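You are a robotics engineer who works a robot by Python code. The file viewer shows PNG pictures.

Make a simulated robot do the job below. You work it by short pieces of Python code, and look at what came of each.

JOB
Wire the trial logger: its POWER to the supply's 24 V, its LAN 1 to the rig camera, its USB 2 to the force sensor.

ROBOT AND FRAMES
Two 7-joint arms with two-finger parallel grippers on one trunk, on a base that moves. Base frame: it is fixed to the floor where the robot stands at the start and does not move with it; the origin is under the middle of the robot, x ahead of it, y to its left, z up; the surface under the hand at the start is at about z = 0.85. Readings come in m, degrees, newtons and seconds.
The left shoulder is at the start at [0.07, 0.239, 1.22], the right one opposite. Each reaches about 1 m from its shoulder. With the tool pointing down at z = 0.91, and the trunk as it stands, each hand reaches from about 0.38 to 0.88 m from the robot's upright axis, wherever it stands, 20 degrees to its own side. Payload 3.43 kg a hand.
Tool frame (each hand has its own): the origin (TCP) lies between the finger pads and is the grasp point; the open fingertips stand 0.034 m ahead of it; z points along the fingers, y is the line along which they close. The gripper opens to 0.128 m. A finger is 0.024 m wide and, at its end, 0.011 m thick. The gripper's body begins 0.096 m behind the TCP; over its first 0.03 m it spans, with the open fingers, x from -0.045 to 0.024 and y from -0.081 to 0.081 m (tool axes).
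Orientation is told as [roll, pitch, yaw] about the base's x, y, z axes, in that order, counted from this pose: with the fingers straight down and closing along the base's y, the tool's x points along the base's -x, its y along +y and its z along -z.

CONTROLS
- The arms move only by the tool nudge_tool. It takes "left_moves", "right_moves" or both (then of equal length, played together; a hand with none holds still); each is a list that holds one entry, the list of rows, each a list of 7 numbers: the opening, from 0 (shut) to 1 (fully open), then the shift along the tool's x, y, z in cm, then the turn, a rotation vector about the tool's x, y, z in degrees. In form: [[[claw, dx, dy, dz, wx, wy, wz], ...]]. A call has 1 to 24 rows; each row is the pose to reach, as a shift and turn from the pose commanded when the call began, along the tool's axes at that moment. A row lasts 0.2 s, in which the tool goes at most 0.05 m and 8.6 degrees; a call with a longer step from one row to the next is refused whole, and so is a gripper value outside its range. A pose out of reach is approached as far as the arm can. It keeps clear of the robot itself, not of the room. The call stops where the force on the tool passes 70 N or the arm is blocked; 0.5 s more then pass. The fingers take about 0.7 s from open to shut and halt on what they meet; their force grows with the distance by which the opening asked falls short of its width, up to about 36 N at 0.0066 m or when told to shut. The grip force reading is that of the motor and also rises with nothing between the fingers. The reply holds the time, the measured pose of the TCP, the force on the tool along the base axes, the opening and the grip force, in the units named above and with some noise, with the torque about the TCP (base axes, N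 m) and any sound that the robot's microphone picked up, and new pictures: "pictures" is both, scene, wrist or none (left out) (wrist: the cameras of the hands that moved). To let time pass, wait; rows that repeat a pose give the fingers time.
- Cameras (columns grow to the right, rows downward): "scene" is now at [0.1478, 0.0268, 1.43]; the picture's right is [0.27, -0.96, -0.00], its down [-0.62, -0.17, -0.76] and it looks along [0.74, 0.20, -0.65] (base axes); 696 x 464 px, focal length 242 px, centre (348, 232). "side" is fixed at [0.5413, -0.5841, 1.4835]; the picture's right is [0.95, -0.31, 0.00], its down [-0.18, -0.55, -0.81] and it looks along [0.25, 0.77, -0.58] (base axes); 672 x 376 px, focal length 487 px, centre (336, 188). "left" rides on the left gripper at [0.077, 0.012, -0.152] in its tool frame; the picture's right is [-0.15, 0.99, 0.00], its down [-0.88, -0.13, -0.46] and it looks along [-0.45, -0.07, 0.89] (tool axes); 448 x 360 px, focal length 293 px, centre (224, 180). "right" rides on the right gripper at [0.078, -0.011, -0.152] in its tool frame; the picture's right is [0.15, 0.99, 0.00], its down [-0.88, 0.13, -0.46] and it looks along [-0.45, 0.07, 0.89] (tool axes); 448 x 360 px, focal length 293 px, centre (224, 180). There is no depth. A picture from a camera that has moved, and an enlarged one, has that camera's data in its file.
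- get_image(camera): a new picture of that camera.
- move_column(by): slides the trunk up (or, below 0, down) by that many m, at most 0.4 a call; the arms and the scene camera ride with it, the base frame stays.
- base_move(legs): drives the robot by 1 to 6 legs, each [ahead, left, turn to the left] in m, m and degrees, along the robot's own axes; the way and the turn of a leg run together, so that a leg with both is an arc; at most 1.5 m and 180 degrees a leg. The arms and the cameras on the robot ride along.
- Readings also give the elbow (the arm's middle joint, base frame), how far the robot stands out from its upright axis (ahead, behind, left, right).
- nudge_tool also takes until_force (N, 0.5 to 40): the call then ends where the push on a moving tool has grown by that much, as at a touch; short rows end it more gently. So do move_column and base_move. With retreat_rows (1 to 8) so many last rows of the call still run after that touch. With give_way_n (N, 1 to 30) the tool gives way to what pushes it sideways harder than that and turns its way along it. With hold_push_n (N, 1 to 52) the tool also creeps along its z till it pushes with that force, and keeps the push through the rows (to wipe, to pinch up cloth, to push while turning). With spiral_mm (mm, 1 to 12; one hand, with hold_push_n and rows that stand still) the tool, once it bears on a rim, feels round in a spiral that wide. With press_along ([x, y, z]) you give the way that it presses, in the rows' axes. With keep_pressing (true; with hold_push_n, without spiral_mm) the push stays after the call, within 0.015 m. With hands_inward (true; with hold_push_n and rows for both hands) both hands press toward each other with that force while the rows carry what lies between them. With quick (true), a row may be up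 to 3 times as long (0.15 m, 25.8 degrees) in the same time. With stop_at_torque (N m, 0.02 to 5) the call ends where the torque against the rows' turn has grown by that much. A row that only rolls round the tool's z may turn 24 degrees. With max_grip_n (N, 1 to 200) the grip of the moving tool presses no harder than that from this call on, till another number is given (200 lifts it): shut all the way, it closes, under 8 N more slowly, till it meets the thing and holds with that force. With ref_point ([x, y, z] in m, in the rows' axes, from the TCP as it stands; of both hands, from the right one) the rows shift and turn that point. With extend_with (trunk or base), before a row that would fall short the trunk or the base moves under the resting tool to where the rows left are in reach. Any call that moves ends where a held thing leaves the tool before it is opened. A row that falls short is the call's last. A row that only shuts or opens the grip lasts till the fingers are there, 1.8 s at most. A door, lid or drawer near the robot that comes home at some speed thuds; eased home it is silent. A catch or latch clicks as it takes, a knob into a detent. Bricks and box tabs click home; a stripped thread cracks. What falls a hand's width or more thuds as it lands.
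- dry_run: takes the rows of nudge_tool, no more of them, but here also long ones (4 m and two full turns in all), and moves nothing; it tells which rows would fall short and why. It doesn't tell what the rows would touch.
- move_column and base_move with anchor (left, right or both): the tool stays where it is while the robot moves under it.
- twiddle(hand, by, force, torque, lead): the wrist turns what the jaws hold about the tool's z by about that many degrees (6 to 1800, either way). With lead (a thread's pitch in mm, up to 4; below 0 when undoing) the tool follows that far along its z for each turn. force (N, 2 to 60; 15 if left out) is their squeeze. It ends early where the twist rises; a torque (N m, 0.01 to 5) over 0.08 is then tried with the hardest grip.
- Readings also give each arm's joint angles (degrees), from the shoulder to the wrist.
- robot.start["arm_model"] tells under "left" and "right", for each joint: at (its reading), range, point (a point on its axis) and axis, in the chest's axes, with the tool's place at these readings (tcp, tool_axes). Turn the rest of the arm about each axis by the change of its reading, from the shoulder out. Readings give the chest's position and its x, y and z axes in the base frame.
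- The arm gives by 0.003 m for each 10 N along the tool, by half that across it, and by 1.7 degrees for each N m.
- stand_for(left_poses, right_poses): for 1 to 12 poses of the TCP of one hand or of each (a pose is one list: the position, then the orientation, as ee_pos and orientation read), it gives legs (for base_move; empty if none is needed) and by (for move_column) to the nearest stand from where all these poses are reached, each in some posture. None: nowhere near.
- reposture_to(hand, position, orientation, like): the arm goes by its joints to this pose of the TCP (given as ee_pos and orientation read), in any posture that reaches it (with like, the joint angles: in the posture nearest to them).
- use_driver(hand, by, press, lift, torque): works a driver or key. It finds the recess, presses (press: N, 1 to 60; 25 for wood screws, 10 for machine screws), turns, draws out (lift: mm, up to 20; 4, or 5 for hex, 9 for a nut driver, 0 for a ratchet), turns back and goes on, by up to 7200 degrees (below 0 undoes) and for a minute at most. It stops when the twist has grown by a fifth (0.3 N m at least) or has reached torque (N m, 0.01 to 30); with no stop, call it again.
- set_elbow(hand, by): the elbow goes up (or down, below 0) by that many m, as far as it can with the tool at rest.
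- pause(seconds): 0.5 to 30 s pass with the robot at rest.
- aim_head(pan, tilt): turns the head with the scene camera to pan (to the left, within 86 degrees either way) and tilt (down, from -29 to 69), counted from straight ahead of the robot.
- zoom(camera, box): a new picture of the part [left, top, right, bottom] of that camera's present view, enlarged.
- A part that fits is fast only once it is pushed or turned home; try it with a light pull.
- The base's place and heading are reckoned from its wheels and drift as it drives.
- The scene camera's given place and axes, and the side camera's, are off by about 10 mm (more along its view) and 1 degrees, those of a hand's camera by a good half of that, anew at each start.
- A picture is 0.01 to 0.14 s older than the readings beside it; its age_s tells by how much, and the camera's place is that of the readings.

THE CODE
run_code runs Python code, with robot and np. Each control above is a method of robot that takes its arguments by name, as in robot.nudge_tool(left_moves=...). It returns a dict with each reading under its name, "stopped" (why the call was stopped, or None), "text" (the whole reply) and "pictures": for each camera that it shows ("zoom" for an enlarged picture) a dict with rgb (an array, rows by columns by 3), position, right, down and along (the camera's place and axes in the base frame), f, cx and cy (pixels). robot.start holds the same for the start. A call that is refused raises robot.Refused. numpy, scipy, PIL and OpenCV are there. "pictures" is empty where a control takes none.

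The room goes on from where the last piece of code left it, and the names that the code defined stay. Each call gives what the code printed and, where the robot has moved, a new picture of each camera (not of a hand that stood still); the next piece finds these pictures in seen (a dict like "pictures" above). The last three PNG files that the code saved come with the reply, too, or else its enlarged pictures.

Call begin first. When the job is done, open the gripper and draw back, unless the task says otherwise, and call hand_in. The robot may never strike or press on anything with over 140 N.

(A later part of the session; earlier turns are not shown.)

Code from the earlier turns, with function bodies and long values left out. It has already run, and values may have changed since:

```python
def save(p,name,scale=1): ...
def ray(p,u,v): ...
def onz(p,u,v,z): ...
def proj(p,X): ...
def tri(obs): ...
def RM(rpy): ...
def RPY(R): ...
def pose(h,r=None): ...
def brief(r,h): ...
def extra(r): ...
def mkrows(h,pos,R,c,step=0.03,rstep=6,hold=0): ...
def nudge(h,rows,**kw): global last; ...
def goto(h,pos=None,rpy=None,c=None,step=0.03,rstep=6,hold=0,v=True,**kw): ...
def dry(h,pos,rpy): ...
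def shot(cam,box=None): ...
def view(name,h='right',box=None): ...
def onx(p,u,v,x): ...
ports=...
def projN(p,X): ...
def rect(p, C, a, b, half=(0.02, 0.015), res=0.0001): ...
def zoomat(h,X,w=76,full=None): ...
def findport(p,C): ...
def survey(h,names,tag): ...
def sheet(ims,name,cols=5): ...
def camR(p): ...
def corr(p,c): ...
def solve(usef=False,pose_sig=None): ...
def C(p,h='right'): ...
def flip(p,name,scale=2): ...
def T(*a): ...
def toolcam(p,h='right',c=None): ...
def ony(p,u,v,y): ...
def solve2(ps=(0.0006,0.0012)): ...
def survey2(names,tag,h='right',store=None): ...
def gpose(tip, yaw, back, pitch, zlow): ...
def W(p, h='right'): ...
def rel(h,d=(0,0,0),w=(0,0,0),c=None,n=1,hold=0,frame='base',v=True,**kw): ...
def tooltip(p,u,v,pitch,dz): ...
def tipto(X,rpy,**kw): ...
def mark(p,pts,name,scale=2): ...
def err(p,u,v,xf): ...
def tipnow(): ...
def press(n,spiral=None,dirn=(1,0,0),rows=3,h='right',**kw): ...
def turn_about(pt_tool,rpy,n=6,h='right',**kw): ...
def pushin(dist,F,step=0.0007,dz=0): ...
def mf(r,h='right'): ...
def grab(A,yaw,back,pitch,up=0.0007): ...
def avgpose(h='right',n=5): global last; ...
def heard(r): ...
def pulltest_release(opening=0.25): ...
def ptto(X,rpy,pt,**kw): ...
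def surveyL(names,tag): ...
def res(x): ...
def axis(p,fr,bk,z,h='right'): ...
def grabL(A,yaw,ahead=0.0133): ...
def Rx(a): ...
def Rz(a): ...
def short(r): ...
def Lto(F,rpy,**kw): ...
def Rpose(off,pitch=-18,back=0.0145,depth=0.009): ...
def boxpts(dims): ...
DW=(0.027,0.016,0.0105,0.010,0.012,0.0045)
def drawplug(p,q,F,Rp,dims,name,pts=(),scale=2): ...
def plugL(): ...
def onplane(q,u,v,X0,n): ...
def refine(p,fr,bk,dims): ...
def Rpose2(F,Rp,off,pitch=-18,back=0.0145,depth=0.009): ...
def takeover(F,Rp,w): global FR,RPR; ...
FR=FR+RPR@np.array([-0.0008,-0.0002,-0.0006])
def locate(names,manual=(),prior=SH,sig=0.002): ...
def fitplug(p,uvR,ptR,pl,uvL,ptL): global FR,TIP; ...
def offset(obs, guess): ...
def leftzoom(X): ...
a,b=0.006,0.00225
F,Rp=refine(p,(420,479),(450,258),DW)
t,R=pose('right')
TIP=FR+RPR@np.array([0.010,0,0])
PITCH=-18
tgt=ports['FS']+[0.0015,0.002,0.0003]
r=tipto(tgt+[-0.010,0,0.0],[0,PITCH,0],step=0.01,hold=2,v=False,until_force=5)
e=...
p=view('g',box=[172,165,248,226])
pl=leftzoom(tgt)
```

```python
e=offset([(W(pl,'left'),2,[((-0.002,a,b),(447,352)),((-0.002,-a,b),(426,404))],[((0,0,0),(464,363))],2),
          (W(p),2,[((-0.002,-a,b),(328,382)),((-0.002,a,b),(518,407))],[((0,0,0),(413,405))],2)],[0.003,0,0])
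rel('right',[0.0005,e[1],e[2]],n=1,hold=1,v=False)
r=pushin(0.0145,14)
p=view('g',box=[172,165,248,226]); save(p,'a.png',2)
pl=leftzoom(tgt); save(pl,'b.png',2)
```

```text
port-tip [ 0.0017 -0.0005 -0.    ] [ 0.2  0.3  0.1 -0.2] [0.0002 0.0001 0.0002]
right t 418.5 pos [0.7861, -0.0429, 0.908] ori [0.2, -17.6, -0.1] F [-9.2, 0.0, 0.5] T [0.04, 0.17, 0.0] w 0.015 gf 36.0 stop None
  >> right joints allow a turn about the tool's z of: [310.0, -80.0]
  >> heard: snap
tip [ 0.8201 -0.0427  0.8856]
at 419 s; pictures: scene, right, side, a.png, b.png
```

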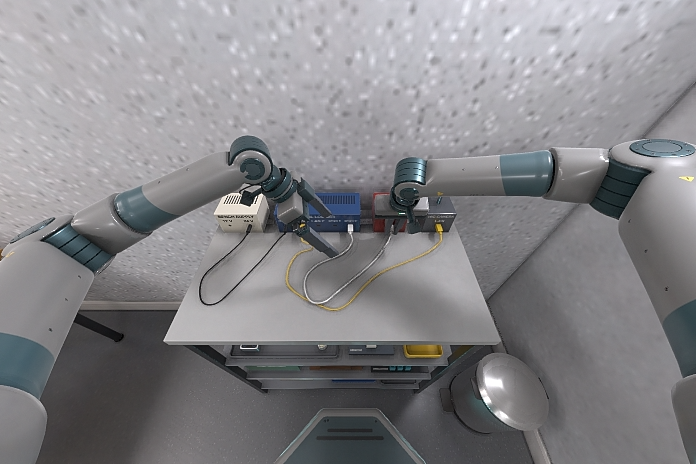

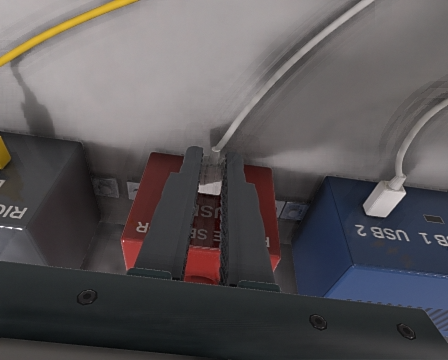

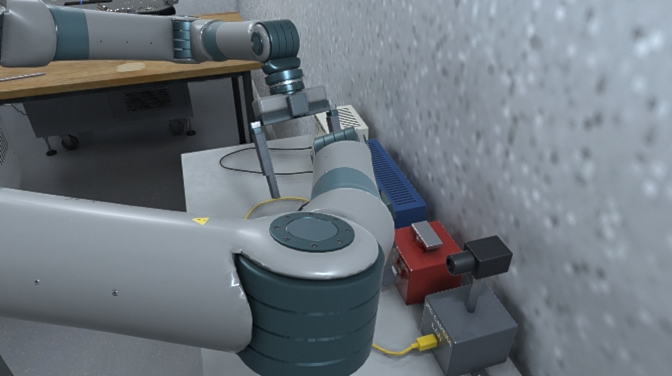

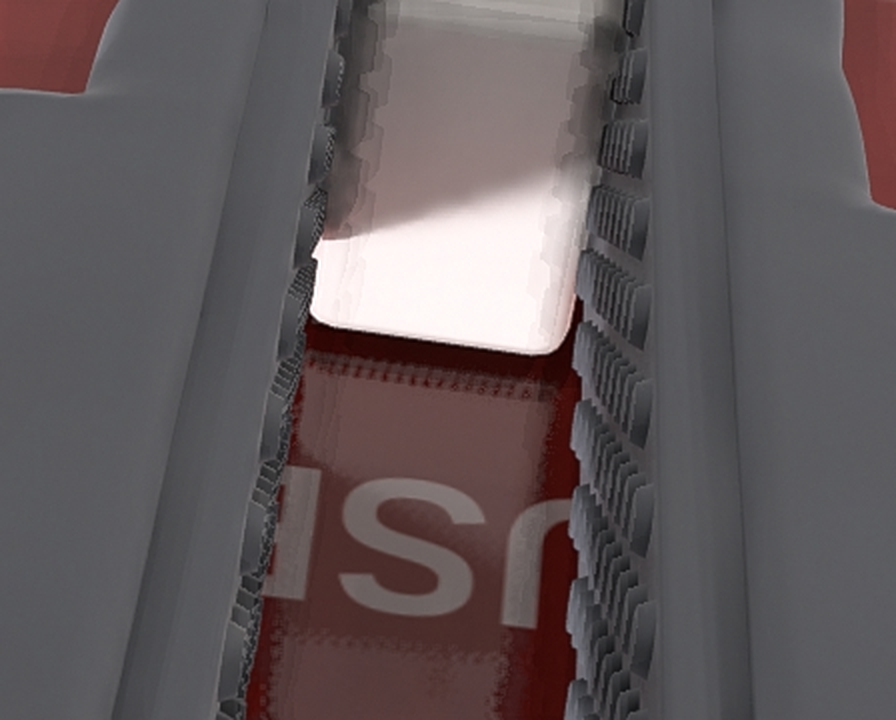

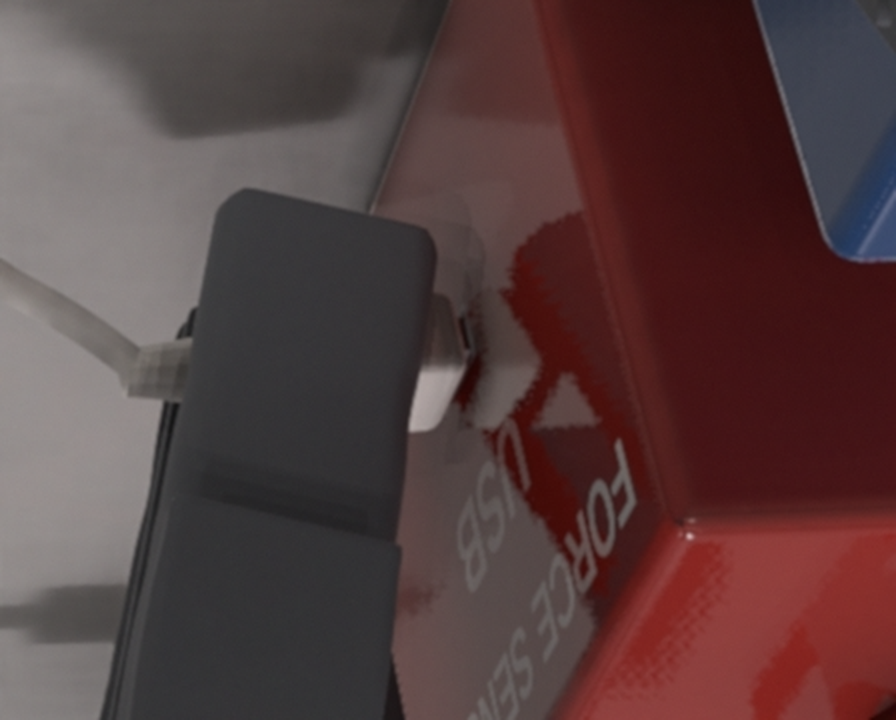

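```python
r=pushin(0.004,12)
pulltest_release(0.22)
r=rel('right',[-0.04,0,0.055],n=6,hold=1,v=False)
pl=leftzoom(tgt); save(pl,'a.png',2)
r=goto('right',[0.62,-0.10,1.08],[0,-10,0],v=False); short(r)
r=goto('right',[0.46,-0.25,1.16],[0,0,0],c=1.0,v=False); short(r)
r=goto('left',[0.62,0.28,1.10],[0,-10,-40],v=False); short(r)
r=goto('left',[0.48,0.48,1.17],[0,0,0],c=1.0,v=False); short(r)
last=robot.pause(seconds=3); extra(last); brief(last,'left'); brief(last,'right')
save(shot('scene',[190,175,370,295]),'b.png',1.6)
save(shot('scene',[320,155,480,262]),'c.png',1.6)
```

```text
right t 419.9 pos [0.7885, -0.0426, 0.9078] ori [0.1, -17.3, 0.2] F [-15.5, -0.8, 1.0] T [0.0, 0.32, 0.04] w 0.015 gf 36.2 stop None
  >> right joints allow a turn about the tool's z of: [320.0, -70.0]
tip [ 0.8224 -0.0423  0.8853]
[-8.41 -1.29  1.31] [ 0.8224 -0.0424  0.8853] []
[-1.14 -0.38  0.1 ] [ 0.8223 -0.0425  0.8852] []
[ 2.58 -0.51  0.45] [ 0.8223 -0.0423  0.8852] []
[ 2.71 -0.44  0.16]
right t 425.2 pos [0.7881, -0.0424, 0.9073] ori [0.3, -18.0, 0.1] F [0.3, -0.3, -0.8] T [0.0, -0.04, -0.02] w 0.0277 gf 0.0 stop None
  >> left_mean force: [0.13, -0.01, -0.3]
  >> right_mean force: [0.02, 0.03, -0.09]
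left t 439.5 pos [0.4794, 0.479, 1.171] ori [-0.2, 0.3, -0.1] F [1.0, -0.3, 0.1] T [-0.02, -0.02, 0.03] w 0.1281 gf 0.0 stop None
right t 439.5 pos [0.461, -0.2487, 1.1616] ori [0.0, 0.4, -0.1] F [-0.4, -0.1, -0.2] T [0.01, -0.01, 0.03] w 0.128 gf 0.1 stop None
at 440 s; pictures: scene, right, left, side, a.png, b.png, c.png
```

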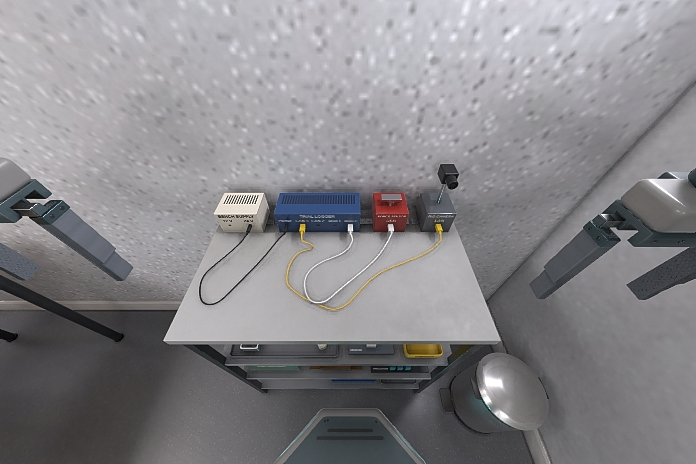

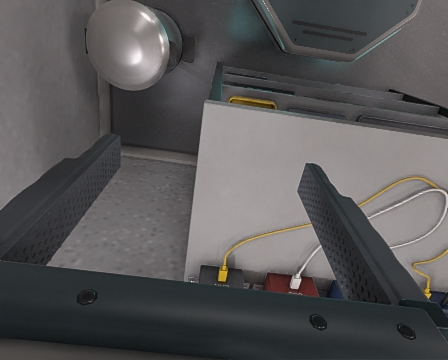

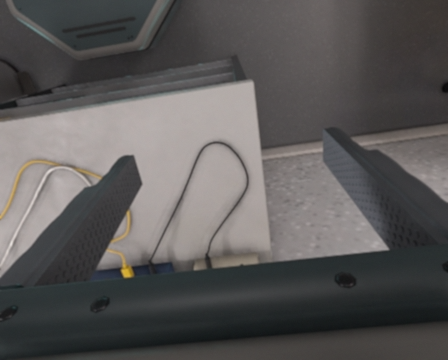

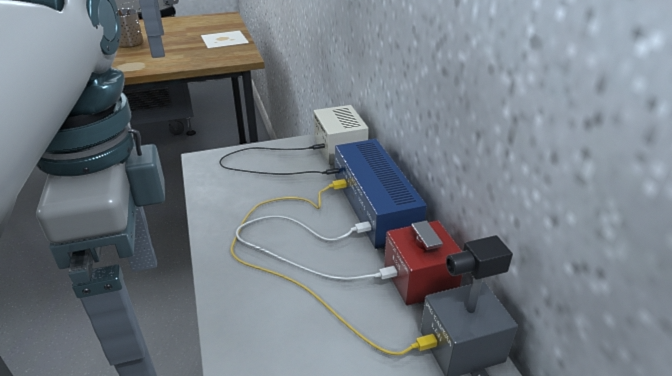

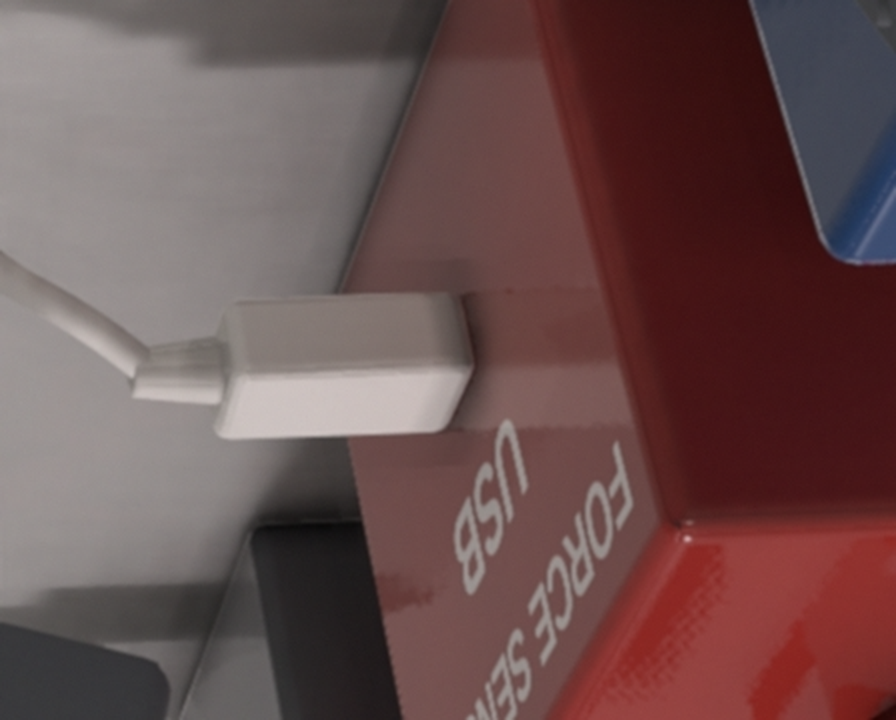

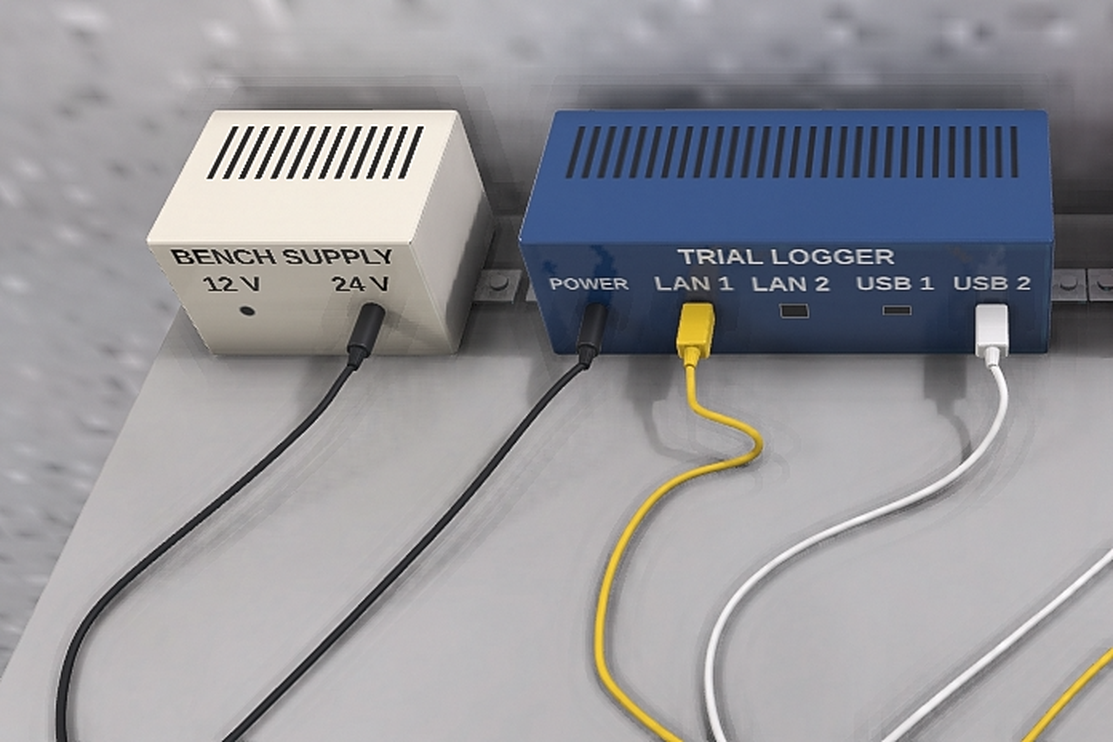

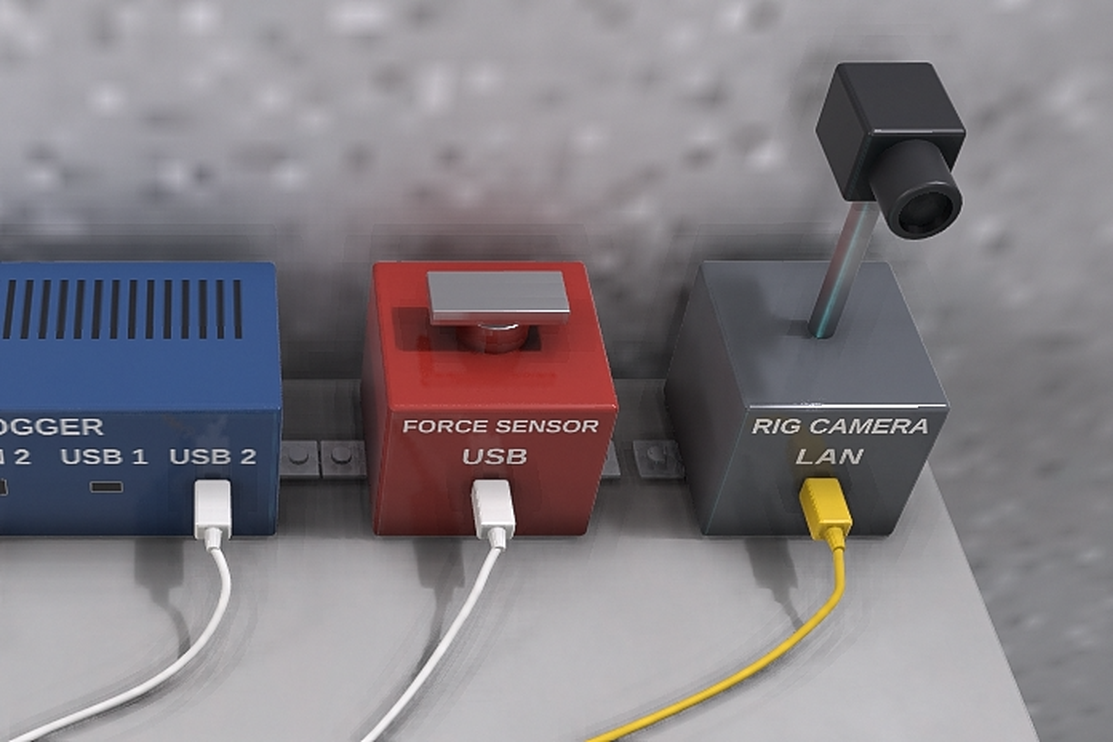

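```python
last=robot.pause(seconds=5); print(heard(last))
save(shot('side',[280,130,400,197]),'a.png',1.6)
save(shot('side',[325,205,465,284]),'b.png',1.6)
save(shot('side',[380,313,492,376]),'c.png',1.2)
```

```text
[]
at 445 s; pictures: scene, side, a.png, b.png, c.png
```

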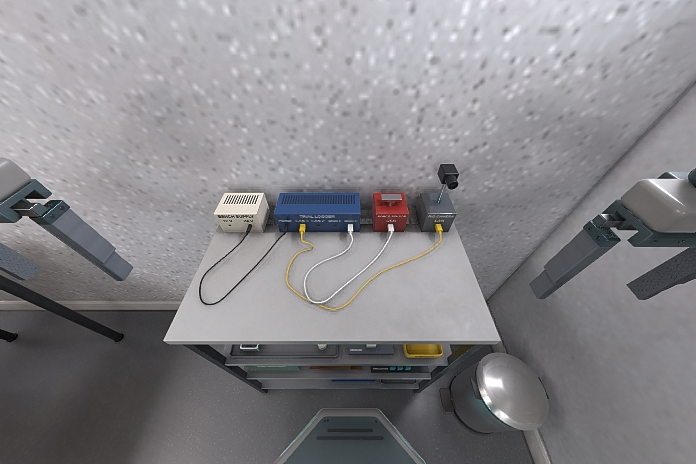

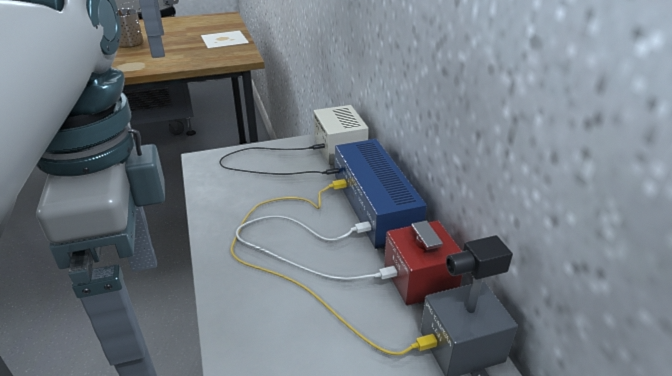

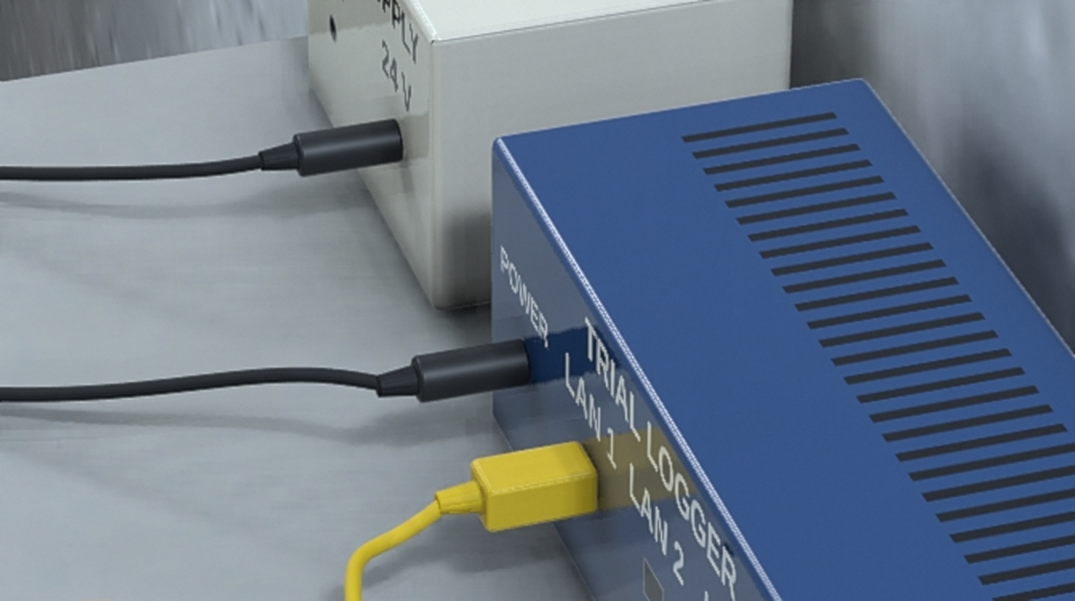

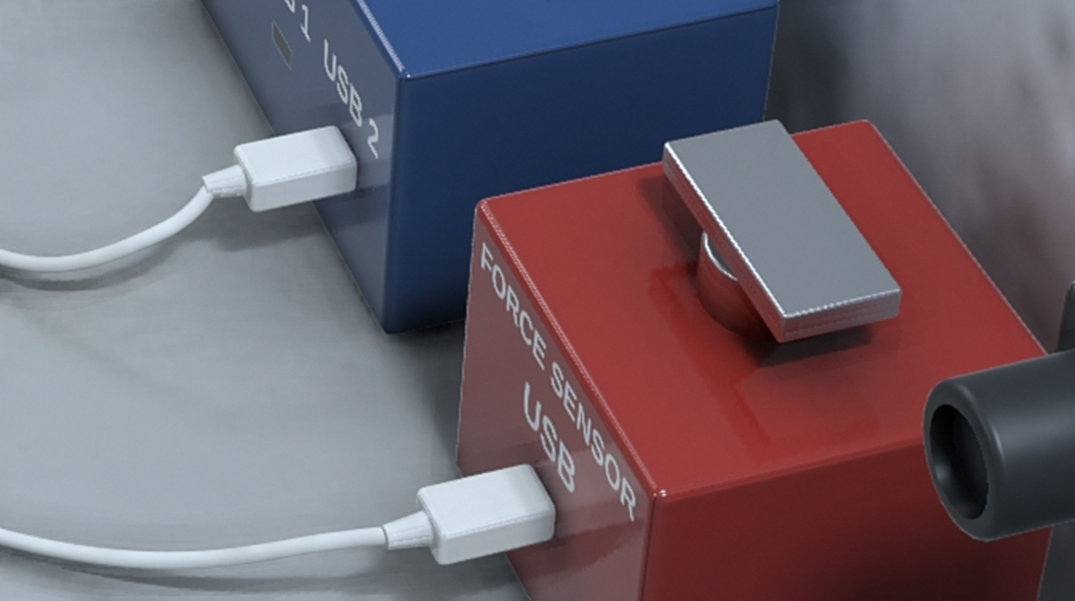

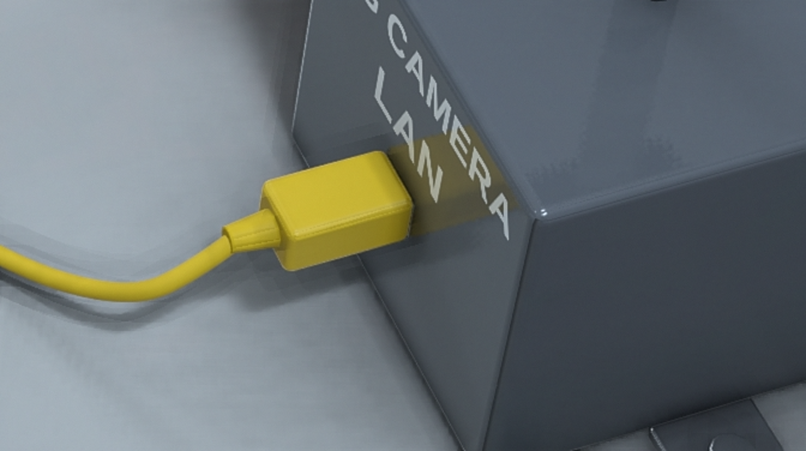

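Request:
hand_in()

```text
Handed in.
```

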